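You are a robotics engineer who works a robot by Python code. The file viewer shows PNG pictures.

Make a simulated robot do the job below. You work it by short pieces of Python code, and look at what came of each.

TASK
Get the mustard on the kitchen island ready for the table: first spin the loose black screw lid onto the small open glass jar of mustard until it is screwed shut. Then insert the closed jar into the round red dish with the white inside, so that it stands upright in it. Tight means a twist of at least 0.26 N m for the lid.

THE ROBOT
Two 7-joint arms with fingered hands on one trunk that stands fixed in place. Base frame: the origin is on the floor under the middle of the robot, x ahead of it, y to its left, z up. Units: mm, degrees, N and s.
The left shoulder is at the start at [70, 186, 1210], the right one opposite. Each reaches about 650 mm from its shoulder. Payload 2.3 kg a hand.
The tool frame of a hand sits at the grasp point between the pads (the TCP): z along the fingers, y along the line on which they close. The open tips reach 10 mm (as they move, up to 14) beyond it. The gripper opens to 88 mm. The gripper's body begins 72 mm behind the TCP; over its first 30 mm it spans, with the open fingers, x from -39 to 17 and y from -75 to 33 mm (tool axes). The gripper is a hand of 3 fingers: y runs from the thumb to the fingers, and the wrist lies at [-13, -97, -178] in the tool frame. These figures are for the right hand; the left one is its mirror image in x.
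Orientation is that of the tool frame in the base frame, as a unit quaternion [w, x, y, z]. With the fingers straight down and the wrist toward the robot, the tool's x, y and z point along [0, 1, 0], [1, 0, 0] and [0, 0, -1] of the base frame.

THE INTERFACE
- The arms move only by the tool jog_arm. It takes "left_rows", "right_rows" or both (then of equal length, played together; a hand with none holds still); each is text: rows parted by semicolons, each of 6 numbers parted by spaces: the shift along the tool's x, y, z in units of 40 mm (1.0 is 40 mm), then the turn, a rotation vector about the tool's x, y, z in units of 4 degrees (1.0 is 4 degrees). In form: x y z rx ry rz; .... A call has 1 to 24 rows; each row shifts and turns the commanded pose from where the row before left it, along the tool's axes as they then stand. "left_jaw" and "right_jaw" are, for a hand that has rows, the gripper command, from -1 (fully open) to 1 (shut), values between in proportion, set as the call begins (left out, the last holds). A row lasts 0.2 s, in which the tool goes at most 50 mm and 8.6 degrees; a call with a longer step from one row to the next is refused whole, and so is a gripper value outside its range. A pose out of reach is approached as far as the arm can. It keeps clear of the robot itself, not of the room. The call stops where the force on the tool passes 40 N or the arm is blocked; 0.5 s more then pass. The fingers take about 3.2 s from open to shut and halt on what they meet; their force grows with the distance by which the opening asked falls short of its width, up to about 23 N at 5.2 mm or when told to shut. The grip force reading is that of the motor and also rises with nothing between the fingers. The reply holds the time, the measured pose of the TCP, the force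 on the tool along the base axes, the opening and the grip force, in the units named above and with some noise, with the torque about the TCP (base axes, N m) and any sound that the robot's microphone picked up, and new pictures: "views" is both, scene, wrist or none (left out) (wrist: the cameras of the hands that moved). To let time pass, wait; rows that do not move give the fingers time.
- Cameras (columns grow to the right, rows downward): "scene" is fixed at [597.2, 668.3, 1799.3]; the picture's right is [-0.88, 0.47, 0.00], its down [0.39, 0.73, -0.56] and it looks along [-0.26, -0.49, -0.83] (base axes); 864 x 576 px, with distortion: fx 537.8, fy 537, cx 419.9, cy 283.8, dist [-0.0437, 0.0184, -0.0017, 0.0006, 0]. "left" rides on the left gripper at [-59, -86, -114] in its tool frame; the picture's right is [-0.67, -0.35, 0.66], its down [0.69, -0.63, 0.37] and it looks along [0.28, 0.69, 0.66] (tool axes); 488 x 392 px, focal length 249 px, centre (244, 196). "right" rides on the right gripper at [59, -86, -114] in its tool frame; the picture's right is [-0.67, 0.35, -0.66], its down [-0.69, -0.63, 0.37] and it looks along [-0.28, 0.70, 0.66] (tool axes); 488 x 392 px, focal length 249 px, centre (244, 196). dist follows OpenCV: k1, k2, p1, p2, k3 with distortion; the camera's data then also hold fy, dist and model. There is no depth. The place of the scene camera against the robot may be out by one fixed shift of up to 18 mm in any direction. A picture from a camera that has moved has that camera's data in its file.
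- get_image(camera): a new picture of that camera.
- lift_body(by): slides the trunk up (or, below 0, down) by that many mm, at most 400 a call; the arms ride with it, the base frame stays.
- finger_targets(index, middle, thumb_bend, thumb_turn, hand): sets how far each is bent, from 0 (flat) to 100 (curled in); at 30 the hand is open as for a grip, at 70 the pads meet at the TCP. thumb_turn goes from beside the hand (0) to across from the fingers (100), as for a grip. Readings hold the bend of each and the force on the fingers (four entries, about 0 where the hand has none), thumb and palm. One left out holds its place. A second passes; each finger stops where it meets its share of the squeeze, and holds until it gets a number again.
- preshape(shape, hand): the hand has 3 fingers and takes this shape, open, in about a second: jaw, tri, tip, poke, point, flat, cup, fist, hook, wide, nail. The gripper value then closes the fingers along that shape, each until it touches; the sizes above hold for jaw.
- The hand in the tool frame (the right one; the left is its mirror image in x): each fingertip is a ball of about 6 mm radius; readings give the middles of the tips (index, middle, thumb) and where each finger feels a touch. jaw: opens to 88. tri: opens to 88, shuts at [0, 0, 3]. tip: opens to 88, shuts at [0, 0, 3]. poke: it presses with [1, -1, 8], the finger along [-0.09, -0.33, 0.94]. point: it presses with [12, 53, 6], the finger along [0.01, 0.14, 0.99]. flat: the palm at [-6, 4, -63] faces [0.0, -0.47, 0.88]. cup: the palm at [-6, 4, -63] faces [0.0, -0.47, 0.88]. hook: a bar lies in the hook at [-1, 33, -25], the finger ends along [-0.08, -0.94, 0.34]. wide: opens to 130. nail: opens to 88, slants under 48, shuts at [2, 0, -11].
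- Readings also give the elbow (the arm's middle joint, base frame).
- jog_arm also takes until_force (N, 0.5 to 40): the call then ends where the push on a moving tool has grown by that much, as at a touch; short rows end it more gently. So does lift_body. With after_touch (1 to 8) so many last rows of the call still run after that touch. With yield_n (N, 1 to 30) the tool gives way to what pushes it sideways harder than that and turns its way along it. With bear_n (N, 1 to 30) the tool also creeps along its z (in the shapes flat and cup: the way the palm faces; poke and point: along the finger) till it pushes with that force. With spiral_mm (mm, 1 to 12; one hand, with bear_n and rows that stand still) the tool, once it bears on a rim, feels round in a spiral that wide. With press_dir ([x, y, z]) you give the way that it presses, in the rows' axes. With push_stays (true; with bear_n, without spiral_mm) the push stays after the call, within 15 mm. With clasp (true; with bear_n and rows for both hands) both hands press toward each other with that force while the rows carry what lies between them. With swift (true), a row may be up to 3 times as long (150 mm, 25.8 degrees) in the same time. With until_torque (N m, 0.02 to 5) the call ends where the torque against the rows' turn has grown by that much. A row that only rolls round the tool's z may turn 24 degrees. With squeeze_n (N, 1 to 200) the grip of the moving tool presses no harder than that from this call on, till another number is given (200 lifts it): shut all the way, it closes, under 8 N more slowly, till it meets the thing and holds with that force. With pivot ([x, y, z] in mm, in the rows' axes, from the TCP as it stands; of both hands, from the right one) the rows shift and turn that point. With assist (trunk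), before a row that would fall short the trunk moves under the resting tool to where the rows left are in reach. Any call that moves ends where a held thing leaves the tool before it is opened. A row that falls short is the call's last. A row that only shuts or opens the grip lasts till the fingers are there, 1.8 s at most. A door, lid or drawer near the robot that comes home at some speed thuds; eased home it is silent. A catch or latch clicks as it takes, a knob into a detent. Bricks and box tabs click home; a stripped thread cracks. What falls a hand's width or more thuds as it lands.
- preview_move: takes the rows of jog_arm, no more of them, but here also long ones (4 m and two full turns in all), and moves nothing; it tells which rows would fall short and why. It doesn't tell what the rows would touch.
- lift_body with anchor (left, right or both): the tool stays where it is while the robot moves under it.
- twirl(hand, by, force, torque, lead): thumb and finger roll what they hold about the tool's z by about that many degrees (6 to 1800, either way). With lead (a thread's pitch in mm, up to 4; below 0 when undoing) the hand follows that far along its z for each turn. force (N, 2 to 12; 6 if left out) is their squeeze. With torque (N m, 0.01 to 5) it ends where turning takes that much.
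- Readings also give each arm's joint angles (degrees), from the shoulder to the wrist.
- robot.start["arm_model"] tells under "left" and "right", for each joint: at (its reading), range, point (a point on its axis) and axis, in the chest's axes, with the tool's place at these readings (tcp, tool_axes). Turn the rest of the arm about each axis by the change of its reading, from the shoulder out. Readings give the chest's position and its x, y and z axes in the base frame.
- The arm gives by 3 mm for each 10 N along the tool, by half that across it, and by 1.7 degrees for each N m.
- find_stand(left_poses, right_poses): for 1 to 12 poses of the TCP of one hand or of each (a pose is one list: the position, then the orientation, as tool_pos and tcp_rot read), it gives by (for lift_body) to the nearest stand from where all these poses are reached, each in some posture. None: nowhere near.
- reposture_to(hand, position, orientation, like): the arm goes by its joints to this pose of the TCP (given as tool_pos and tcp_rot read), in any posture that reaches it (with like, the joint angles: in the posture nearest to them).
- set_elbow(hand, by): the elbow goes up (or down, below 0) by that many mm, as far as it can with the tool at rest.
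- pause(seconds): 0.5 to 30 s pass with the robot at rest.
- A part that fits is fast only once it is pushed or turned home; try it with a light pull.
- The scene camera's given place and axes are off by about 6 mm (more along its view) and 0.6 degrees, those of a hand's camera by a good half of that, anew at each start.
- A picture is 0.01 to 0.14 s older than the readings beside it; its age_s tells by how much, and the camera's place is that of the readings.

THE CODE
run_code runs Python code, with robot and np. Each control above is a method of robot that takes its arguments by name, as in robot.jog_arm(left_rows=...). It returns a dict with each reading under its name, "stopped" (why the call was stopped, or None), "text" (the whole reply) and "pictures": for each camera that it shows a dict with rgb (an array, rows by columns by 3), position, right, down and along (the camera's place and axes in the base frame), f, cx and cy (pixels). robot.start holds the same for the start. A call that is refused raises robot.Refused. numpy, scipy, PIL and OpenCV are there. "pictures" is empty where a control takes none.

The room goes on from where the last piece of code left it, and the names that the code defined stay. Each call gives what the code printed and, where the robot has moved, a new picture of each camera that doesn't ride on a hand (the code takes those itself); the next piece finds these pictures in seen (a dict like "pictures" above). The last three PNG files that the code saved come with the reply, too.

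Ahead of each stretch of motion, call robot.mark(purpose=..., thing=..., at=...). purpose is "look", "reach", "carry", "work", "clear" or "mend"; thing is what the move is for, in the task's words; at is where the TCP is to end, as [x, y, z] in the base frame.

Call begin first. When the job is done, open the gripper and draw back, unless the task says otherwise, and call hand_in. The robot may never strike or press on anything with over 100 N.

Request:
begin()

```text
The code runs in /workdir/runs/start0.
time_s: 0.0
left_tool_pos: [289.5, 370.1, 1183.6]
left_tcp_rot: [-0.001, 0.707, 0.707, 0.0]
left_contact_force: [0.2, -0.5, -0.5]
left_wrist_torque: [0.03, -0.01, 0.01]
left_grip_width: 87.3
left_grip_force: 0.1
left_shape: jaw
left_bend: [30.0, 30.0, 30.0, 97.0]
left_finger forces: [0.0, 0.1, 0.0, 0.1, 0.1, 0.0]
left_fingertips: [[-4.3, 48.9, 2.0], [9.2, 50.0, 3.5], [0.0, -49.7, 1.1]]
left_joint angles: [148.6, -8.5, -84.6, 114.7, -108.7, 79.5, 76.5]
left_elbow: [193.0, 173.0, 1404.5]
right_tool_pos: [424.9, -277.3, 1183.3]
right_tcp_rot: [-0.001, 0.707, 0.707, -0.001]
right_contact_force: [0.4, -0.5, 0.0]
right_wrist_torque: [-0.03, -0.01, -0.02]
right_grip_width: 87.8
right_grip_force: 0.2
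right_shape: jaw
right_bend: [30.0, 30.0, 30.0, 97.0]
right_finger forces: [0.0, 0.0, 0.0, 0.0, 0.1, 0.0]
right_fingertips: [[5.2, 48.1, 2.0], [-9.6, 50.6, 2.9], [0.2, -50.0, 1.4]]
right_joint angles: [151.1, 62.9, 50.6, 101.7, 97.3, 70.7, -146.2]
right_elbow: [138.9, -382.8, 1307.1]
trunk travel left (down, up): [-768.0, 72.0]
chest position: [5.0, -1.0, 1209.0]
chest axes: [[1.0, 0.0, -0.0036], [0.0, 1.0, 0.0006], [0.0036, -0.0006, 1.0]]
at 0 s; pictures: scene
```

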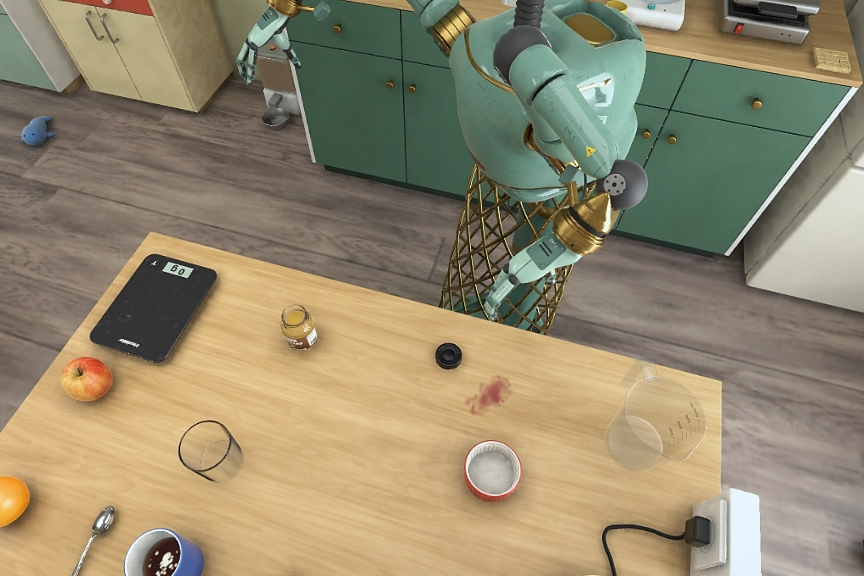

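```python
import numpy as np, cv2, json
from PIL import Image
print(robot.start.keys())
for k,v in robot.start.items():
    if k not in ('pictures','text'): print(k, v)
P={}
for c in ['scene','left','right']:
    r=robot.get_image(camera=c)
    p=r['pictures'][c]; P[c]=p
    print(c,{k:v for k,v in p.items() if k!='rgb'})
s=P['scene']['rgb']
Image.fromarray(s[280:520,250:560]).resize((1240,960),Image.LANCZOS).save('s.png')
Image.fromarray(P['left']['rgb']).resize((976,784),Image.LANCZOS).save('l.png')
Image.fromarray(P['right']['rgb']).resize((976,784),Image.LANCZOS).save('r.png')
```

```text
dict_keys(['stopped', 'text', 'time_s', 'left_tool_pos', 'left_tcp_rot', 'left_contact_force', 'left_wrist_torque', 'left_grip_width', 'left_grip_force', 'left_shape', 'left_bend', 'left_finger forces', 'left_fingertips', 'left_joint angles', 'left_elbow', 'right_tool_pos', 'right_tcp_rot', 'right_contact_force', 'right_wrist_torque', 'right_grip_width', 'right_grip_force', 'right_shape', 'right_bend', 'right_finger forces', 'right_fingertips', 'right_joint angles', 'right_elbow', 'trunk travel left (down, up)', 'chest position', 'chest axes', 'pictures', 'arm_model'])
stopped None
time_s 0.0
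left_tool_pos [289.5, 370.1, 1183.6]
left_tcp_rot [-0.001, 0.707, 0.707, 0.0]
left_contact_force [0.2, -0.5, -0.5]
left_wrist_torque [0.03, -0.01, 0.01]
left_grip_width 87.3
left_grip_force 0.1
left_shape jaw
left_bend [30.0, 30.0, 30.0, 97.0]
left_finger forces [0.0, 0.1, 0.0, 0.1, 0.1, 0.0]
left_fingertips [[-4.3, 48.9, 2.0], [9.2, 50.0, 3.5], [0.0, -49.7, 1.1]]
left_joint angles [148.6, -8.5, -84.6, 114.7, -108.7, 79.5, 76.5]
left_elbow [193.0, 173.0, 1404.5]
right_tool_pos [424.9, -277.3, 1183.3]
right_tcp_rot [-0.001, 0.707, 0.707, -0.001]
right_contact_force [0.4, -0.5, 0.0]
right_wrist_torque [-0.03, -0.01, -0.02]
right_grip_width 87.8
right_grip_force 0.2
right_shape jaw
right_bend [30.0, 30.0, 30.0, 97.0]
right_finger forces [0.0, 0.0, 0.0, 0.0, 0.1, 0.0]
right_fingertips [[5.2, 48.1, 2.0], [-9.6, 50.6, 2.9], [0.2, -50.0, 1.4]]
right_joint angles [151.1, 62.9, 50.6, 101.7, 97.3, 70.7, -146.2]
right_elbow [138.9, -382.8, 1307.1]
trunk travel left (down, up) [-768.0, 72.0]
chest position [5.0, -1.0, 1209.0]
chest axes [[1.0, 0.0, -0.0036], [0.0, 1.0, 0.0006], [0.0036, -0.0006, 1.0]]
arm_model {'left': {'at': [148.65, -8.49, -84.56, 114.65, -108.67, 79.47, 76.54], 'range': [[-66.0, 170.0], [-23.0, 147.0], [-147.0, 147.0], [2.0, 144.0], [-164.0, 164.0], [-115.0, 115.0], [-172.0, 172.0]], 'point': [[65.7, 132.9, -0.1], [65.7, 186.7, -0.2], [100.8, 176.6, 57.9], [186.4, 175.7, 195.3], [193.8, 246.7, 194.5], [183.7, 384.0, 153.8], [217.1, 384.0, 110.0]], 'axis': [[0.0, -1.0, 0.0006], [-0.8558, 0.0003, 0.5172], [-0.5116, 0.1471, -0.8465], [-0.8447, 0.0941, 0.5268], [0.0705, -0.9562, 0.284], [-0.773, -0.2323, -0.5903], [-0.6069, 0.0001, 0.7948]], 'slides': [False, False, False, False, False, False, False], 'tcp': [281.7, 371.3, -23.4], 'tool_axes': [[0.0004, 1.0, 0.0002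], [1.0, -0.0004, 0.0064], [0.0064, 0.0002, -1.0]]}, 'right': {'at': [151.14, 62.92, 50.62, 101.71, 97.32, 70.66, -146.18], 'range': [[-66.0, 170.0], [-23.0, 147.0], [-147.0, 147.0], [2.0, 144.0], [-164.0, 164.0], [-115.0, 115.0], [-172.0, 172.0]], 'point': [[65.7, -131.5, 0.0], [65.7, -185.2, 0.1], [80.7, -246.3, 27.5], [136.1, -380.8, 98.5], [200.8, -363.7, 123.2], [319.2, -288.2, 153.7], [352.6, -288.3, 110.0]], 'axis': [[0.0, -1.0, 0.0006], [0.8775, -0.0003, -0.4796], [0.2184, -0.8901, 0.4], [-0.4073, 0.2894, 0.8662], [0.824, 0.5254, 0.2119], [-0.4424, 0.8305, -0.3384], [0.6068, -0.0006, -0.7949]], 'slides': [False, False, False, False, False, False, False], 'tcp': [417.2, -275.7, -23.6], 'tool_axes': [[0.0, 1.0, -0.0008], [1.0, 0.0, 0.0062], [0.0062, -0.0008, -1.0]]}}
scene {'position': array([ 597.2,  668.3, 1799.3]), 'right': array([-0.8825,  0.4702,  0.    ]), 'down': array([ 0.39  ,  0.732 , -0.5587]), 'along': array([-0.2627, -0.493 , -0.8294]), 'f': 537.8, 'cx': 419.9, 'cy': 283.8, 'fy': 537.0, 'dist': array([-0.0437,  0.0184, -0.0017,  0.0006,  0.    ]), 'model': 'radial', 'age_s': 0.102}
left {'position': array([ 204.7,  310.3, 1299.5]), 'right': array([-0.3489, -0.6698, -0.6554]), 'down': array([-0.6306,  0.6852, -0.3646]), 'along': array([ 0.6933,  0.2861, -0.6614]), 'f': 248.8, 'cx': 244.0, 'cy': 196.0, 'age_s': 0.088}
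right {'position': array([ 339.6, -219.5, 1297.6]), 'right': array([ 0.3496, -0.6701,  0.6547]), 'down': array([-0.6291, -0.6858, -0.3659]), 'along': array([ 0.6942, -0.2839, -0.6614]), 'f': 248.8, 'cx': 244.0, 'cy': 196.0, 'age_s': 0.071}
at 0 s; pictures: s.png, l.png, r.png
```

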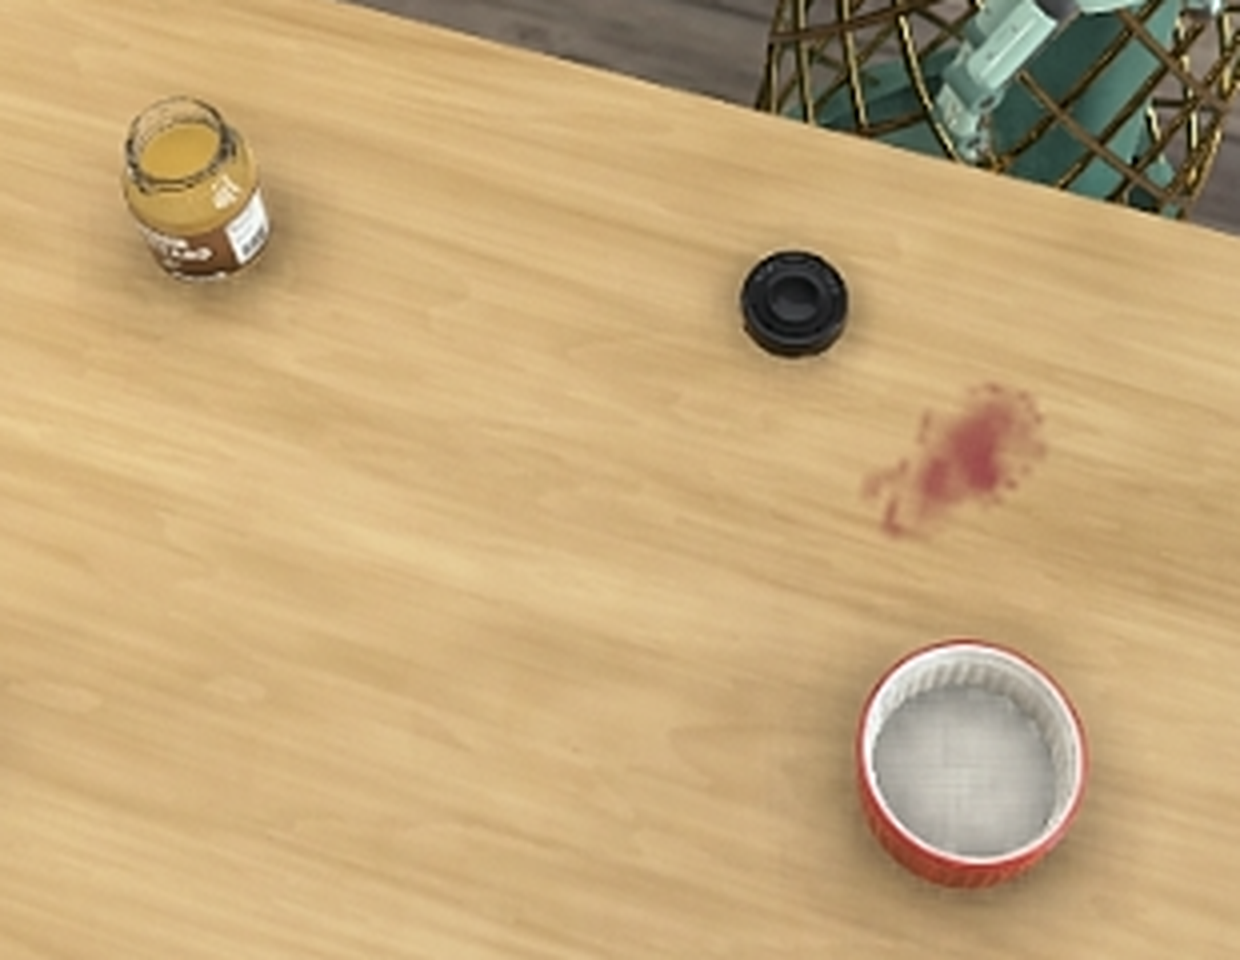

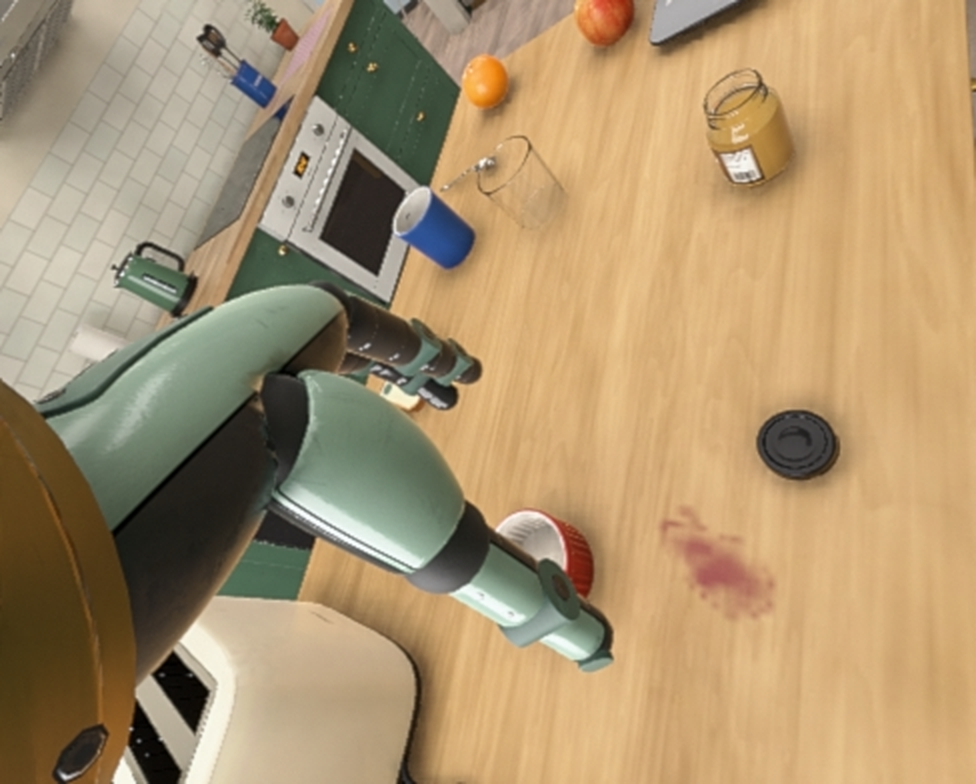

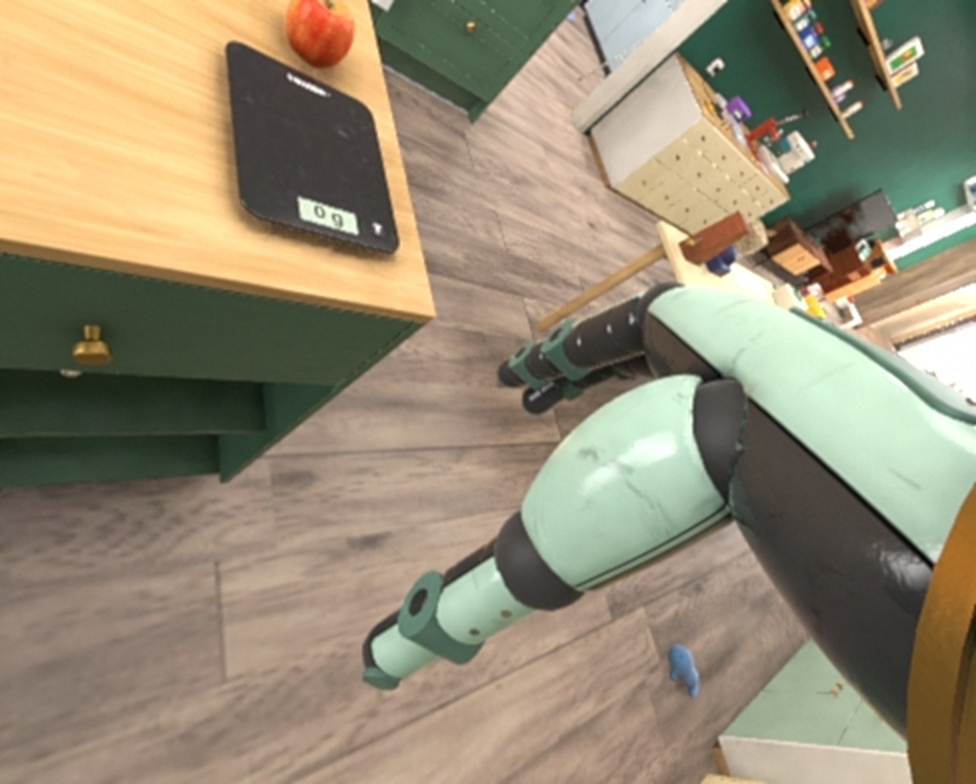

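```python
from scipy.spatial.transform import Rotation as Rot
from scipy.optimize import least_squares
np.set_printoptions(precision=2,suppress=True)
def KD(p):
    K=np.array([[p['f'],0,p['cx']],[0,p.get('fy',p['f']),p['cy']],[0,0,1.]])
    return K,np.array(p.get('dist',np.zeros(5)),float)
def ray(p,u,v):
    K,D=KD(p)
    x,y=cv2.undistortPoints(np.array([[[u,v]]],float),K,D)[0,0]
    d=np.array(p['right'])*x+np.array(p['down'])*y+np.array(p['along'])
    return np.array(p['position'],float),d/np.linalg.norm(d)
def proj(p,X):
    K,D=KD(p); X=np.atleast_2d(X).astype(float)-p['position']
    C=np.stack([X@p['right'],X@p['down'],X@p['along']],1)
    return cv2.projectPoints(C,np.zeros(3),np.zeros(3),K,D)[0][:,0]
def tri(*rs):
    A=sum(np.eye(3)-np.outer(d,d) for o,d in rs); b=sum((np.eye(3)-np.outer(d,d))@o for o,d in rs)
    X=np.linalg.solve(A,b)
    return X,[round(float(np.linalg.norm(np.cross(X-o,d))),1) for o,d in rs]
def onz(p,u,v,z):
    o,d=ray(p,u,v); return o+d*(z-o[2])/d[2]
S,L,R_=P['scene'],P['left'],P['right']
print('lid',tri(ray(S,250+794/4,280+298/4),ray(L,398,220.5)))
print('jar mouth',tri(ray(S,250+177/4,280+140/4),ray(L,367,47.5)))
print('stain',tri(ray(S,250+980/4,280+455/4),ray(L,360,286)))
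print('corner',tri(ray(S,151,232),ray(R_,217.5,158)))
print('apple',tri(ray(S,87,379),ray(R_,160,15),ray(L,302,8)))
print('orange',tri(ray(S,5,500),ray(L,243,41)))
def crop(p,u,v,h,z=8):
    a=p['rgb'];u=int(u);v=int(v)
    return Image.fromarray(a).crop((u-h,v-h,u+h,v+h)).resize((2*h*z,2*h*z),Image.BICUBIC)
def hcat(ims,name):
    W=sum(i.width for i in ims);H=max(i.height for i in ims)
    o=Image.new('RGB',(W,H));x=0
    for i in ims:o.paste(i,(x,0));x+=i.width
    o.save(name)
hcat([crop(S,298,327,32,10),crop(L,373,64,36,9)],'a.png')
hcat([crop(S,448,356,20,16),crop(L,398,222,26,12)],'b.png')
hcat([crop(S,493,470,40,8),crop(L,275,280,40,8)],'c.png')
```

```text
lid (array([346.46, 295.69, 911.57]), [7.9, 7.9])
jar mouth (array([566.11, 132.5 , 986.62]), [6.2, 6.2])
stain (array([310.04, 397.67, 897.67]), [8.2, 8.2])
corner (array([ 773.  , -276.74,  897.59]), [10.1, 10.1])
apple (array([944.66,  46.04, 930.57]), [9.6, 7.9, 2.4])
orange (array([1081.13,  206.62,  946.8 ]), [9.0, 9.0])
at 0 s; pictures: a.png, b.png, c.png
```

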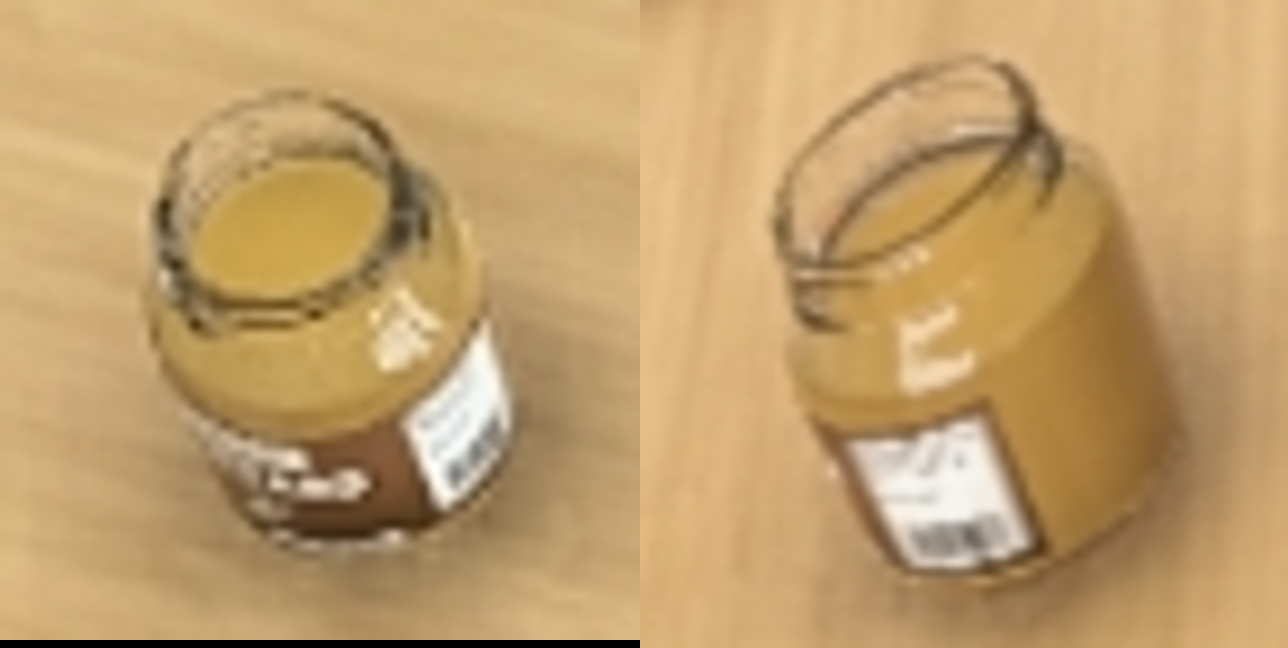

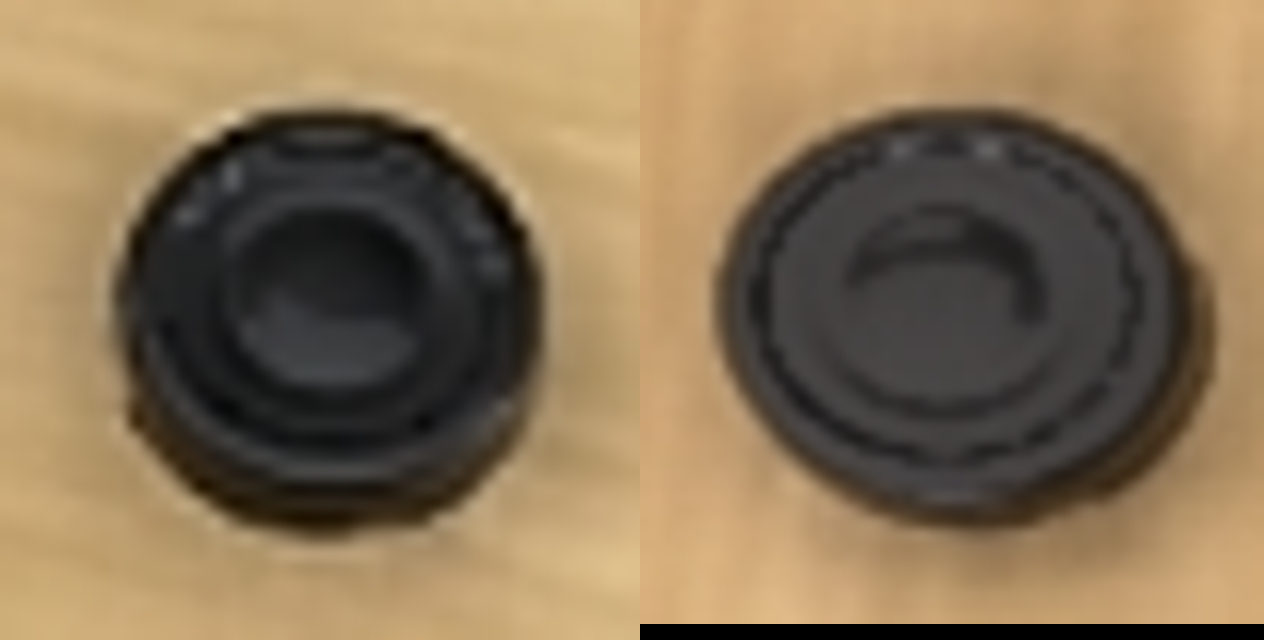

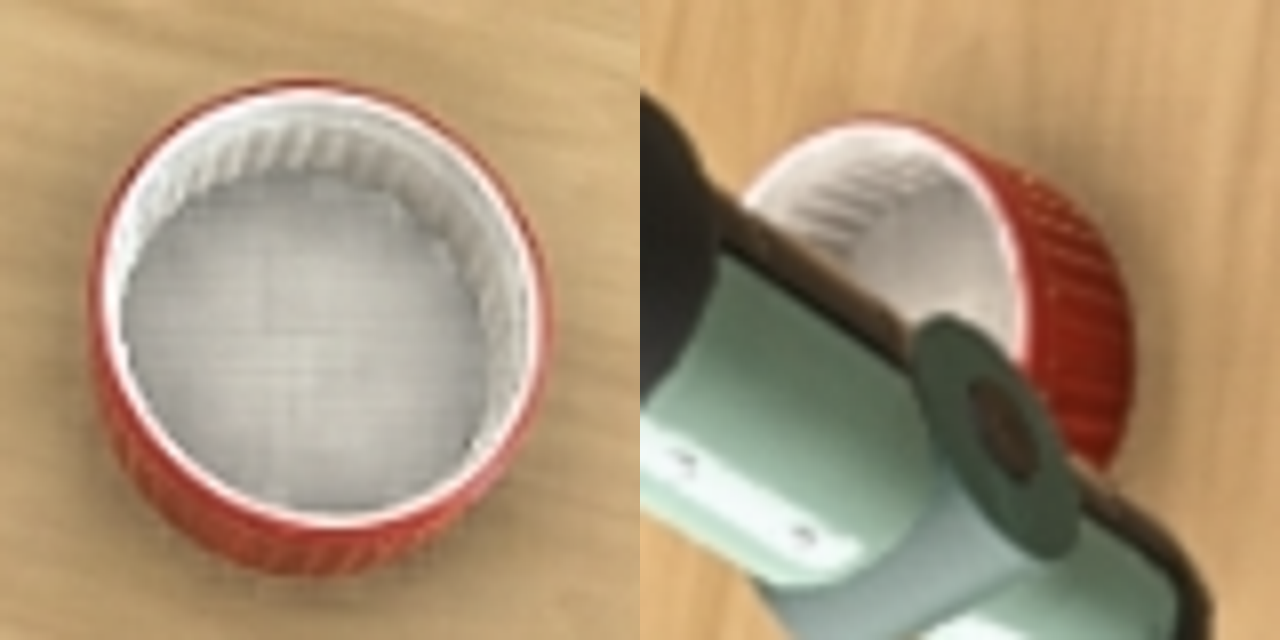

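```python
def Rq(q): return Rot.from_quat([q[1],q[2],q[3],q[0]]).as_matrix()
def qR(R):
    q=Rot.from_matrix(R).as_quat(); return [float(q[3]),float(q[0]),float(q[1]),float(q[2])]
st=robot.start
def tips(r,h): return np.array(r[h+'_tool_pos'])+np.array(r[h+'_fingertips'])@Rq(r[h+'_tcp_rot']).T
from PIL import ImageDraw
def over(p,u,v,h,z,pts=None,curves=None):
    im=crop(p,u,v,h,z); d=ImageDraw.Draw(im); o=np.array([int(u)-h,int(v)-h])
    if pts is not None:
        for q in (proj(p,pts)-o)*z: d.ellipse([q[0]-3,q[1]-3,q[0]+3,q[1]+3],fill='red')
    for c in curves or []:
        q=(proj(p,c)-o)*z
        d.line([tuple(x) for x in q],fill='cyan',width=1)
    return im
def avg(c,n=6):
    ps=[robot.get_image(camera=c)['pictures'][c] for i in range(n)]
    p=dict(ps[-1]); p['rgb']=np.mean([q['rgb'] for q in ps],0).round().astype(np.uint8)
    for k in ('position','right','down','along'): p[k]=np.mean([q[k] for q in ps],0)
    return p
S=avg('scene');L=avg('left');R_=avg('right')
print(L['position'],L['along'])
print(proj(S,tips(st,'left')),proj(S,tips(st,'right')))
hcat([over(S,268,55,45,7,tips(st,'right')),over(S,515,295,45,7,tips(st,'left'))],'a.png')
hcat([over(L,260,255,90,4,tips(st,'left')),over(R_,228,255,90,4,tips(st,'right'))],'b.png')
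for uv in [(151,232),(722,381),(720,490),(0,432)]: print(onz(S,*uv,900))
print('dish',onz(S,493,468,950),'glass',onz(S,221,462,900),'jug',onz(S,635,443,900),'scale',onz(S,217,272,910),onz(S,163,362,910))
```

```text
[ 204.7  310.3 1299.5] [ 0.69  0.29 -0.66]
[[483.38 300.55]
 [487.87 308.94]
 [544.89 274.42]] [[244.34  77.12]
 [240.87  73.78]
 [292.15  60.6 ]]
[ 766.06 -261.78  900.  ]
[-71.42 580.79 900.  ]
[ 73.11 720.18 900.  ]
[1101.73   66.29  900.  ]
dish [390.69 522.32 950.  ] glass [772.87 294.38 900.  ] jug [144.18 593.06 900.  ] scale [666.75 -79.95 910.  ] [813.01  71.4  910.  ]
at 0 s; pictures: a.png, b.png
```

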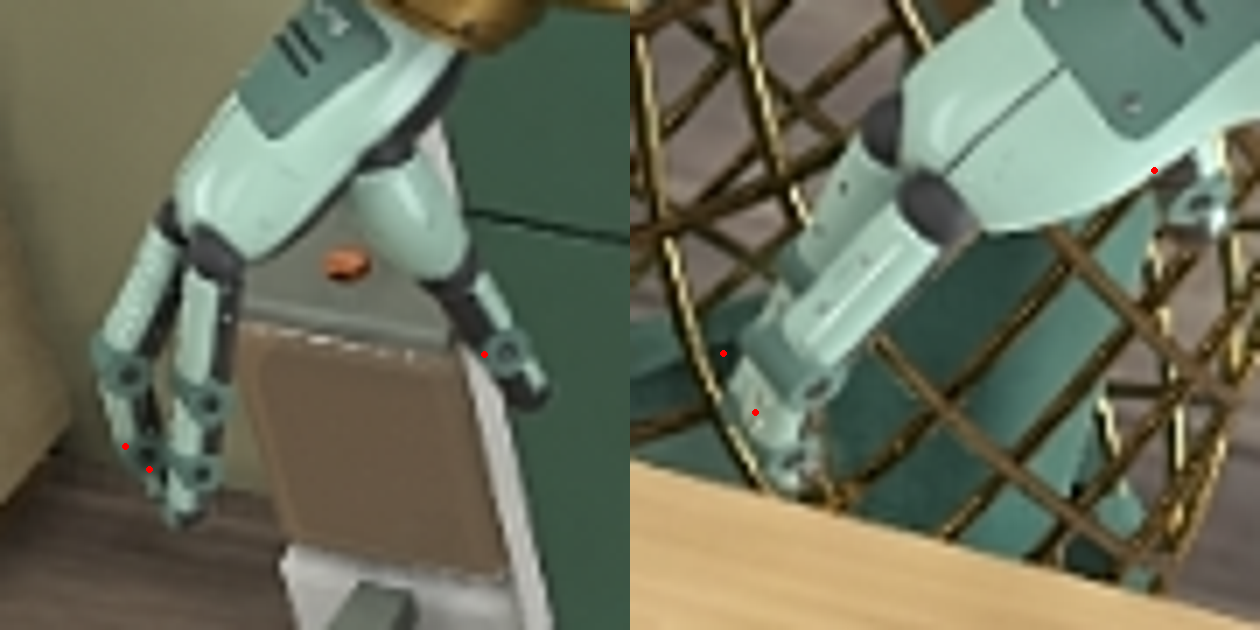

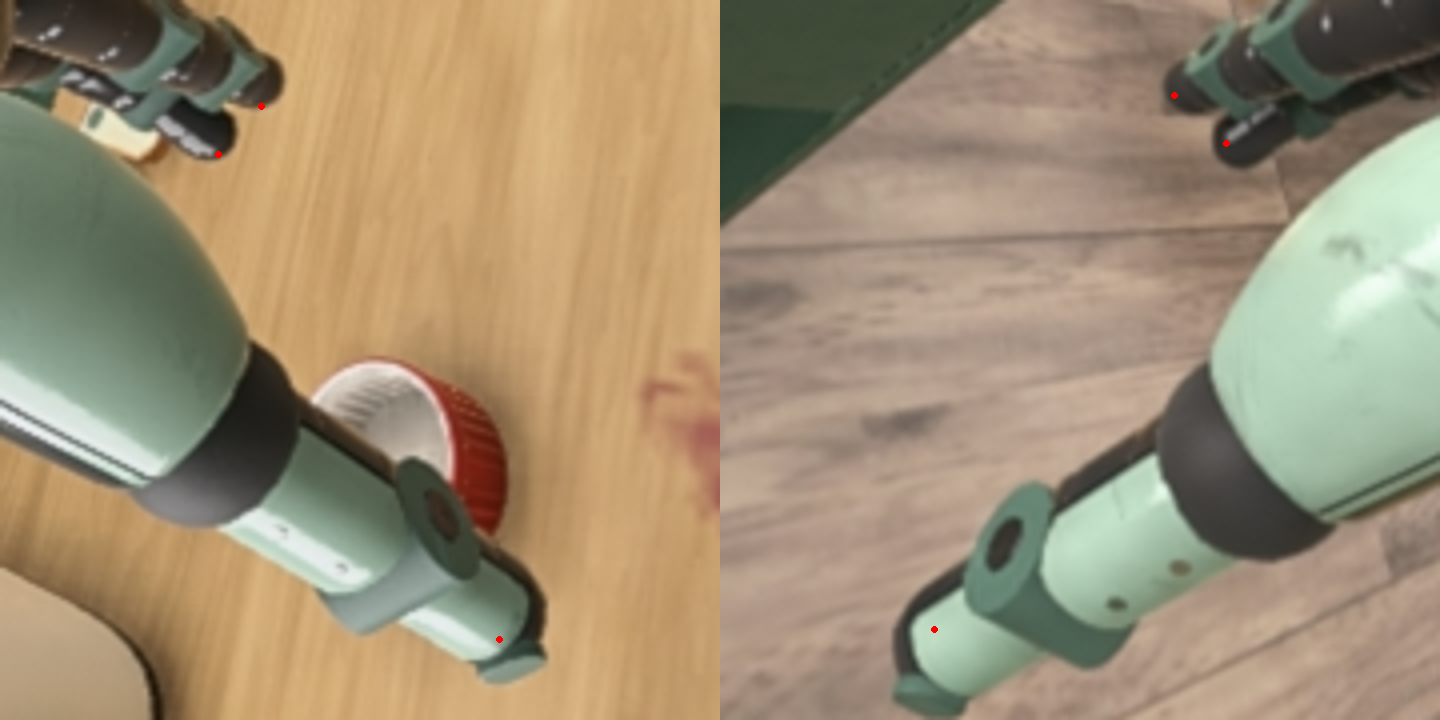

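```python
AM=st['arm_model']
def fk(h,q,chest=None,full=False):
    m=AM[h]; R=np.eye(3); t=np.zeros(3); pts=[]
    for i in range(7):
        a=np.array(m['axis'][i]);p=np.array(m['point'][i])
        pts.append(R@p+t)
        Ri=Rot.from_rotvec(a/np.linalg.norm(a)*np.radians(q[i]-m['at'][i])).as_matrix()
        t=R@(p-Ri@p)+t; R=R@Ri
    c=np.array([5,-1,1209.]) if chest is None else chest
    T=R@np.array(m['tcp'])+t+c; RR=R@np.array(m['tool_axes']).T
    return (T,RR,np.array(pts)+c) if full else (T,RR)
def ik(h,pos,R,q0,chest=None,w=0.003):
    rg=np.array(AM[h]['range']); lo=rg[:,0]+2; hi=rg[:,1]-2
    q0=np.clip(q0,lo+.1,hi-.1)
    def f(q):
        T,RR=fk(h,q,chest)
        return np.r_[T-pos,np.degrees(Rot.from_matrix(RR@R.T).as_rotvec())*3,(q-q0)*w]
    s=least_squares(f,q0,bounds=(lo,hi),max_nfev=60)
    return s.x,np.linalg.norm(s.fun[:6])
R0=np.array([[0,1,0],[1,0,0],[0,0,-1.]]).T
def Rdown(yaw): return Rot.from_euler('z',yaw,degrees=True).as_matrix()@R0
def Rside(head,tilt):
    h=np.radians(head);t=np.radians(tilt)
    z=np.array([np.cos(h)*np.cos(t),np.sin(h)*np.cos(t),-np.sin(t)]); y=np.array([np.sin(h),-np.cos(h),0]); x=np.cross(y,z)
    return np.stack([x,y,z],1)
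def rows_from(poses):
    out=[]
    for (p0,Ra),(p1,Rb) in zip(poses[:-1],poses[1:]):
        d=Ra.T@(np.array(p1,float)-p0)/40; r=np.degrees(Rot.from_matrix(Ra.T@Rb).as_rotvec())/4
        out.append(' '.join('%.5f'%x for x in np.r_[d,r]))
    return '; '.join(out)
def pose(r,h): return np.array(r[h+'_tool_pos'],float),Rq(r[h+'_tcp_rot'])
for J in ([566,130,992],[430,190,992]):
  for sgn in (1,-1):
    ps=[pose(st,'left'),(np.array([346,296,915.]),Rdown(0)),(np.array(J,float),Rdown(0))]+[(np.array(J,float),Rdown(sgn*a)) for a in range(10,181,10)]
    r=robot.preview_move(left_rows=rows_from(ps)); print(J,sgn,r['text'][:700]);print()
for hd in (60,75,90):
    r=robot.preview_move(right_rows=rows_from([pose(st,'right'),(np.array([566,130,935.]),Rside(hd,15))])); print(hd,r['text'])
```

```text
[566, 130, 992] 1 left hand would fall short: row 8, 9, 10, 11, 12, 13, 14, 15, 16, 17, 18, 19, 20 (row 8: the arm is stretched; short by 1.0 mm and 9.0 degrees; no clear posture reaches the last pose from here; with assist the robot looks for a place from which the rows are in reach)
left fingertips at the last pose, as now bent (base frame): [[517.0, 135.0, 992.0], [516.0, 121.0, 991.0], [616.0, 130.0, 993.0]]

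[566, 130, 992] -1 left hand would fall short: row 8, 9, 10, 11, 12, 13, 14, 15, 16, 17, 18, 19, 20 (row 8: the arm is stretched; short by 2.0 mm and 10.0 degrees; no clear posture reaches the last pose from here; with assist the robot looks for a place from which the rows are in reach)
left fingertips at the last pose, as now bent (base frame): [[517.0, 135.0, 992.0], [516.0, 121.0, 991.0], [616.0, 130.0, 993.0]]

[430, 190, 992] 1 left hand would fall short: row 5, 18, 19, 20 (row 5: the arm would meet the robot's body; short by 0.0 mm and 10.0 degrees; no clear posture reaches the last pose from here; it does with the tool turned by [0.0, -15.0, 0.0] degrees about the base axes; with assist the robot looks for a place from which the rows are in reach)
left fingertips at the last pose, as now bent (base frame): [[381.0, 195.0, 992.0], [380.0, 181.0, 991.0], [480.0, 190.0, 993.0]]

[430, 190, 992] -1 left hand would fall short: row 16, 17, 18, 19, 20 (row 16: the arm is stretched; short by 1.0 mm and 5.0 degrees; no clear posture reaches the last pose from here; it does with the tool turned by [0.0, -15.0, 0.0] degrees about the base axes; with assist the robot looks for a place from which the rows are in reach)
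left fingertips at the last pose, as now bent (base frame): [[381.0, 195.0, 992.0], [380.0, 181.0, 991.0], [480.0, 190.0, 993.0]]

60 right hand would fall short: row 1 (row 1: the arm is stretched; short by 16.0 mm and 3.0 degrees; the last pose is in reach with the trunk moved by -150.0 mm; with assist the robot looks for a place from which the rows are in reach)
right fingertips at the last pose, as now bent (base frame): [[610.0, 109.0, 940.0], [610.0, 106.0, 926.0], [523.0, 157.0, 935.0]]
75 right hand would fall short: row 1 (row 1: the arm is stretched; short by 24.0 mm and 4.0 degrees; the last pose is in reach with the trunk moved by -150.0 mm; with assist the robot looks for a place from which the rows are in reach)
right fingertips at the last pose, as now bent (base frame): [[614.0, 121.0, 940.0], [614.0, 118.0, 926.0], [518.0, 145.0, 935.0]]
90 right hand would fall short: row 1 (row 1: the arm is stretched; short by 51.0 mm and 8.0 degrees; the last pose is in reach with the trunk moved by -150.0 mm; with assist the robot looks for a place from which the rows are in reach)
right fingertips at the last pose, as now bent (base frame): [[615.0, 134.0, 940.0], [616.0, 131.0, 926.0], [516.0, 132.0, 935.0]]
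at 0 s; pictures: scene
```

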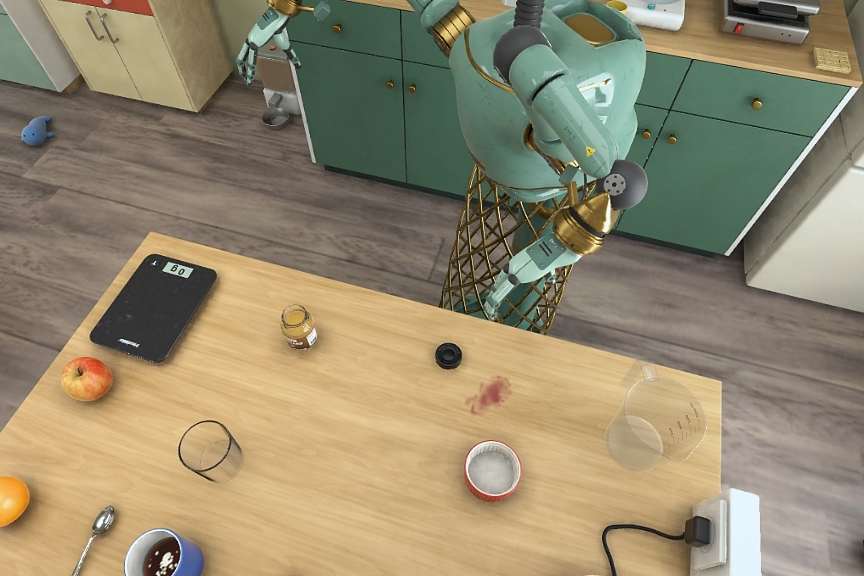

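```python
def PQ(p,R): return [float(x) for x in p]+qR(R)
for dz in (-60,-80,-100,-120):
    sh_l=np.array([70.7,186,1209+dz]); sh_r=np.array([70.7,-186,1209+dz])
    print(dz,'L',[(a,round(np.linalg.norm(np.array([566,130,992])+Rdown(a)@[13,-97,-178]-sh_l))) for a in (-50,-45,0,45,50)])
    for t in (15,20):
        print('   R',t,[(a,round(np.linalg.norm(np.array([568,134,935])+Rside(a,t)@[-13,-97,-178]-sh_r))) for a in (50,55,60,65,70)])
m=AM['left'];pp=np.array(m['point']);print(np.linalg.norm(pp[3]-pp[1]),np.linalg.norm(pp[5]-pp[3]))
print(robot.find_stand(left_poses=[PQ([346,296,915],Rdown(20)),PQ([566,130,992],Rdown(45)),PQ([566,130,992],Rdown(-45)),PQ([385,520,1060],Rdown(30))],right_poses=[PQ([568,134,935],Rside(62,16))]*4)['text'])
print(np.array([568,134,935])+Rside(62,16)@[-13,-97,-178])
```

```text
-60 L [(-50, 444), (-45, 437), (0, 401), (45, 434), (50, 441)]
   R 15 [(50, 436), (55, 433), (60, 431), (65, 431), (70, 434)]
   R 20 [(50, 434), (55, 430), (60, 428), (65, 428), (70, 430)]
-80 L [(-50, 446), (-45, 438), (0, 403), (45, 435), (50, 442)]
   R 15 [(50, 428), (55, 425), (60, 423), (65, 423), (70, 426)]
   R 20 [(50, 426), (55, 422), (60, 420), (65, 420), (70, 423)]
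-100 L [(-50, 448), (-45, 441), (0, 405), (45, 437), (50, 444)]
   R 15 [(50, 421), (55, 417), (60, 416), (65, 416), (70, 418)]
   R 20 [(50, 420), (55, 416), (60, 414), (65, 414), (70, 416)]
-120 L [(-50, 451), (-45, 444), (0, 409), (45, 441), (50, 448)]
   R 15 [(50, 415), (55, 411), (60, 409), (65, 410), (70, 412)]
   R 20 [(50, 414), (55, 410), (60, 408), (65, 408), (70, 411)]
230.02117293849278 212.410993124179
by: None
[400.34  25.3  971.57]
at 0 s; pictures: scene
```

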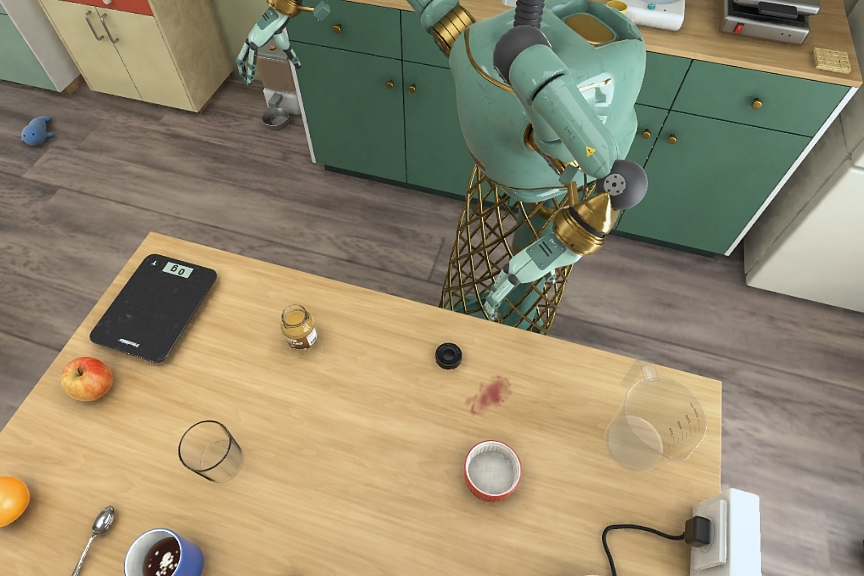

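```python
for n,p in [('lid20',PQ([346,296,915],Rdown(20))),('lid0',PQ([346,296,915],Rdown(0))),('j45',PQ([566,130,992],Rdown(45))),('j-45',PQ([566,130,992],Rdown(-45))),('j35',PQ([566,130,992],Rdown(35))),('j-35',PQ([566,130,992],Rdown(-35))),('dish30',PQ([385,520,1060],Rdown(30))),('dish0',PQ([385,520,1000],Rdown(0)))]:
    print(n,robot.find_stand(left_poses=[p])['text'])
for hd in (50,62,75):
  for t in (10,16,25):
    print(hd,t,robot.find_stand(right_poses=[PQ([568,134,935],Rside(hd,t))])['text'])
# as if the trunk were 70 lower
for hd in (55,62,70):
    r=robot.preview_move(right_rows=rows_from([pose(st,'right'),(np.array([568,134,1005.])-90*Rside(hd,16)[:,2],Rside(hd,16)),(np.array([568,134,1005.]),Rside(hd,16))])); print(hd,r['text'])
ps=[pose(st,'left'),(np.array([346,296,985.]),Rdown(15)),(np.array([346,296,1085.]),Rdown(15))]+[(np.array([566,130,1062.]),Rdown(a)) for a in range(50,-51,-10)]
print(robot.preview_move(left_rows=rows_from(ps))['text'])
```

```text
lid20 by: 0.0
lid0 by: 0.0
j45 by: None
j-45 by: None
j35 by: None
j-35 by: None
dish30 by: 0.0
dish0 by: 0.0
50 10 by: -200.0
50 16 by: -200.0
50 25 by: -200.0
62 10 by: -200.0
62 16 by: -200.0
62 25 by: -200.0
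75 10 by: -200.0
75 16 by: -200.0
75 25 by: -200.0
55 every row is in reach
right fingertips at the last pose, as now bent (base frame): [[610.0, 109.0, 1010.0], [609.0, 107.0, 996.0], [527.0, 164.0, 1005.0]]
62 every row is in reach
right fingertips at the last pose, as now bent (base frame): [[613.0, 115.0, 1010.0], [612.0, 112.0, 996.0], [524.0, 159.0, 1005.0]]
70 every row is in reach
right fingertips at the last pose, as now bent (base frame): [[615.0, 121.0, 1010.0], [615.0, 118.0, 996.0], [521.0, 153.0, 1005.0]]
every row is in reach
left fingertips at the last pose, as now bent (base frame): [[593.0, 89.0, 1062.0], [604.0, 98.0, 1061.0], [533.0, 169.0, 1063.0]]
at 0 s; pictures: scene
```

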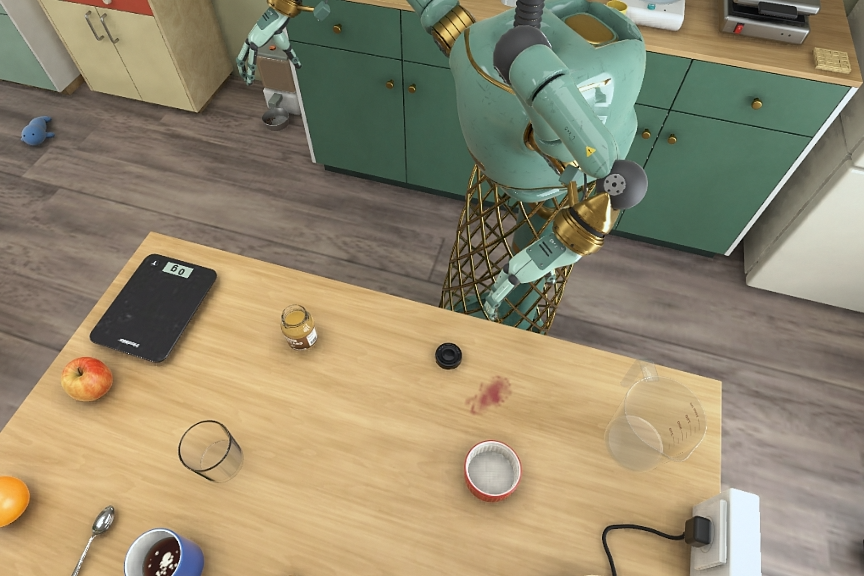

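```python
from scipy.spatial.transform import Slerp
def ease(n):
    if n<=2: return np.arange(1,n+1)/n
    v=np.minimum(1,np.minimum(np.arange(n)+1,n-np.arange(n))/2.5); return np.cumsum(v)/v.sum()
def path(a,b,n,via=None):
    sl=Slerp([0,1],Rot.from_matrix([a[1],b[1]])); out=[a]
    for s in ease(n):
        s=min(s,1.0)
        p=a[0]*(1-s)+np.array(b[0])*s if via is None else a[0]*(1-s)**2+2*s*(1-s)*np.array(via)+np.array(b[0])*s*s
        out.append((p,sl(s).as_matrix()))
    return out
def yaw_of(R): return np.degrees(np.arctan2(R[1,1],R[0,1]))
def show(r,hs=('left','right')):
    print('t',r['time_s'],'stopped:',r['stopped'],'chest',r.get('chest position'))
    for k in r:
        if 'sound' in k or 'heard' in k: print(k,r[k])
    for h in hs:
        p,R=pose(r,h)
        print(h,p,'z',R[:,2].round(3).tolist(),'yaw %.1f'%yaw_of(R),'F',r[h+'_contact_force'],'T',r[h+'_wrist_torque'],'w',r[h+'_grip_width'],'gf',r[h+'_grip_force'])
        print('    ff',r[h+'_finger forces'],'tips',r[h+'_fingertips'],'q',r[h+'_joint angles'],'el',r[h+'_elbow'])
robot.mark(purpose='reach',thing='black screw lid (left hand) and mustard jar (right hand)',at=[346,296,975])
r=robot.lift_body(by=-80); show(r)
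L1=avg('left')
Rr=Rside(62,15)
lp=path(pose(r,'left'),(np.array([346,296,975.]),Rdown(15)),16)
rp=path(pose(r,'right'),(np.array([566,130,940.])-95*Rr[:,2],Rr),16,via=[470,-80,1050])
pv=robot.preview_move(left_rows=rows_from(lp),right_rows=rows_from(rp)); print(pv['text'])
for p,R in rp[::2]: print(p,p+R@[-13,-97,-178])
if 'fall short' not in pv['text']:
    r=robot.jog_arm(left_rows=rows_from(lp),right_rows=rows_from(rp),left_jaw=-0.65,right_jaw=-1); show(r)
    L2=avg('left');R2=avg('right');S2=avg('scene');r2=r
    hcat([Image.fromarray(x['rgb']).resize((976,784),Image.LANCZOS) for x in (L2,R2)],'a.png')
```

```text
t 1.5 stopped: None chest [3.7, -0.1, 1129.3]
left [ 291.5  369.9 1105.7] z [-0.001, 0.001, -1.0] yaw 0.0 F [-0.5, -0.5, -0.2] T [-0.01, -0.01, -0.01] w 87.3 gf 0.0
    ff [0.0, 0.1, 0.1, 0.1, 0.1, 0.0] tips [[-4.3, 48.9, 2.0], [9.2, 50.0, 3.5], [0.0, -49.7, 1.1]] q [148.7, -8.5, -84.5, 114.4, -108.7, 79.5, 76.8] el [192.2, 175.1, 1325.4]
right [ 425.7 -278.3 1103.1] z [-0.003, 0.0, -1.0] yaw 0.0 F [-0.6, 0.4, 0.5] T [0.0, -0.01, -0.02] w 87.6 gf 0.1
    ff [0.1, 0.1, 0.1, 0.1, 0.0, 0.0] tips [[5.2, 48.1, 2.0], [-9.6, 50.6, 2.9], [0.2, -50.0, 1.4]] q [151.4, 62.7, 50.3, 101.4, 97.6, 70.5, -146.4] el [141.7, -381.4, 1229.7]
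every row is in reach
left fingertips at the last pose, as now bent (base frame): [[392.0, 304.0, 972.0], [390.0, 318.0, 971.0], [295.0, 284.0, 973.0]]
right fingertips at the last pose, as now bent (base frame): [[567.0, 31.0, 970.0], [566.0, 28.0, 956.0], [478.0, 75.0, 965.0]]
[ 425.7 -278.3 1103.1] [ 329.2  -291.3  1281.37]
[ 433.14 -245.73 1094.03] [ 331.2  -274.06 1267.43]
[ 445.81 -193.59 1077.9 ] [ 334.03 -245.57 1239.35]
[ 458.82 -144.12 1060.54] [ 336.54 -216.63 1205.63]
[ 472.15  -97.33 1041.92] [ 339.11 -186.49 1166.87]
[ 485.82  -53.21 1022.06] [ 342.15 -154.54 1123.81]
[ 499.83  -11.77 1000.95] [ 346.04 -120.32 1077.3 ]
[514.16  27.   978.6 ] [ 351.17  -83.57 1028.3 ]
[522.92  48.98 964.59] [354.98 -60.26 998.1 ]
t 6.2 stopped: None chest [5.7, 1.0, 1130.0]
left [343.3 296.5 973.8] z [0.0, -0.003, -1.0] yaw 15.0 F [-0.3, 0.0, 0.3] T [-0.01, -0.02, 0.03] w 72.3 gf 0.0
    ff [0.0, 0.0, 0.0, 0.0, 0.0, 0.0] tips [[-4.3, 41.4, 4.4], [9.4, 41.4, 2.7], [0.5, -42.6, 2.0]] q [145.4, -16.2, -44.6, 139.0, -63.9, 43.2, 65.2] el [213.7, 138.4, 1306.3]
right [521.7  51.1 966.2] z [0.453, 0.853, -0.261] yaw -28.0 F [-0.5, -0.2, 0.5] T [-0.01, -0.01, -0.04] w 87.7 gf 0.1
    ff [0.1, 0.0, 0.0, 0.0, 0.0, 0.1] tips [[5.2, 48.1, 2.0], [-9.6, 50.6, 2.9], [0.2, -50.0, 1.4]] q [72.0, 22.2, 81.4, 94.4, -14.3, 50.4, -1.3] el [278.7, -254.2, 1057.7]
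at 6 s; pictures: scene, a.png
```

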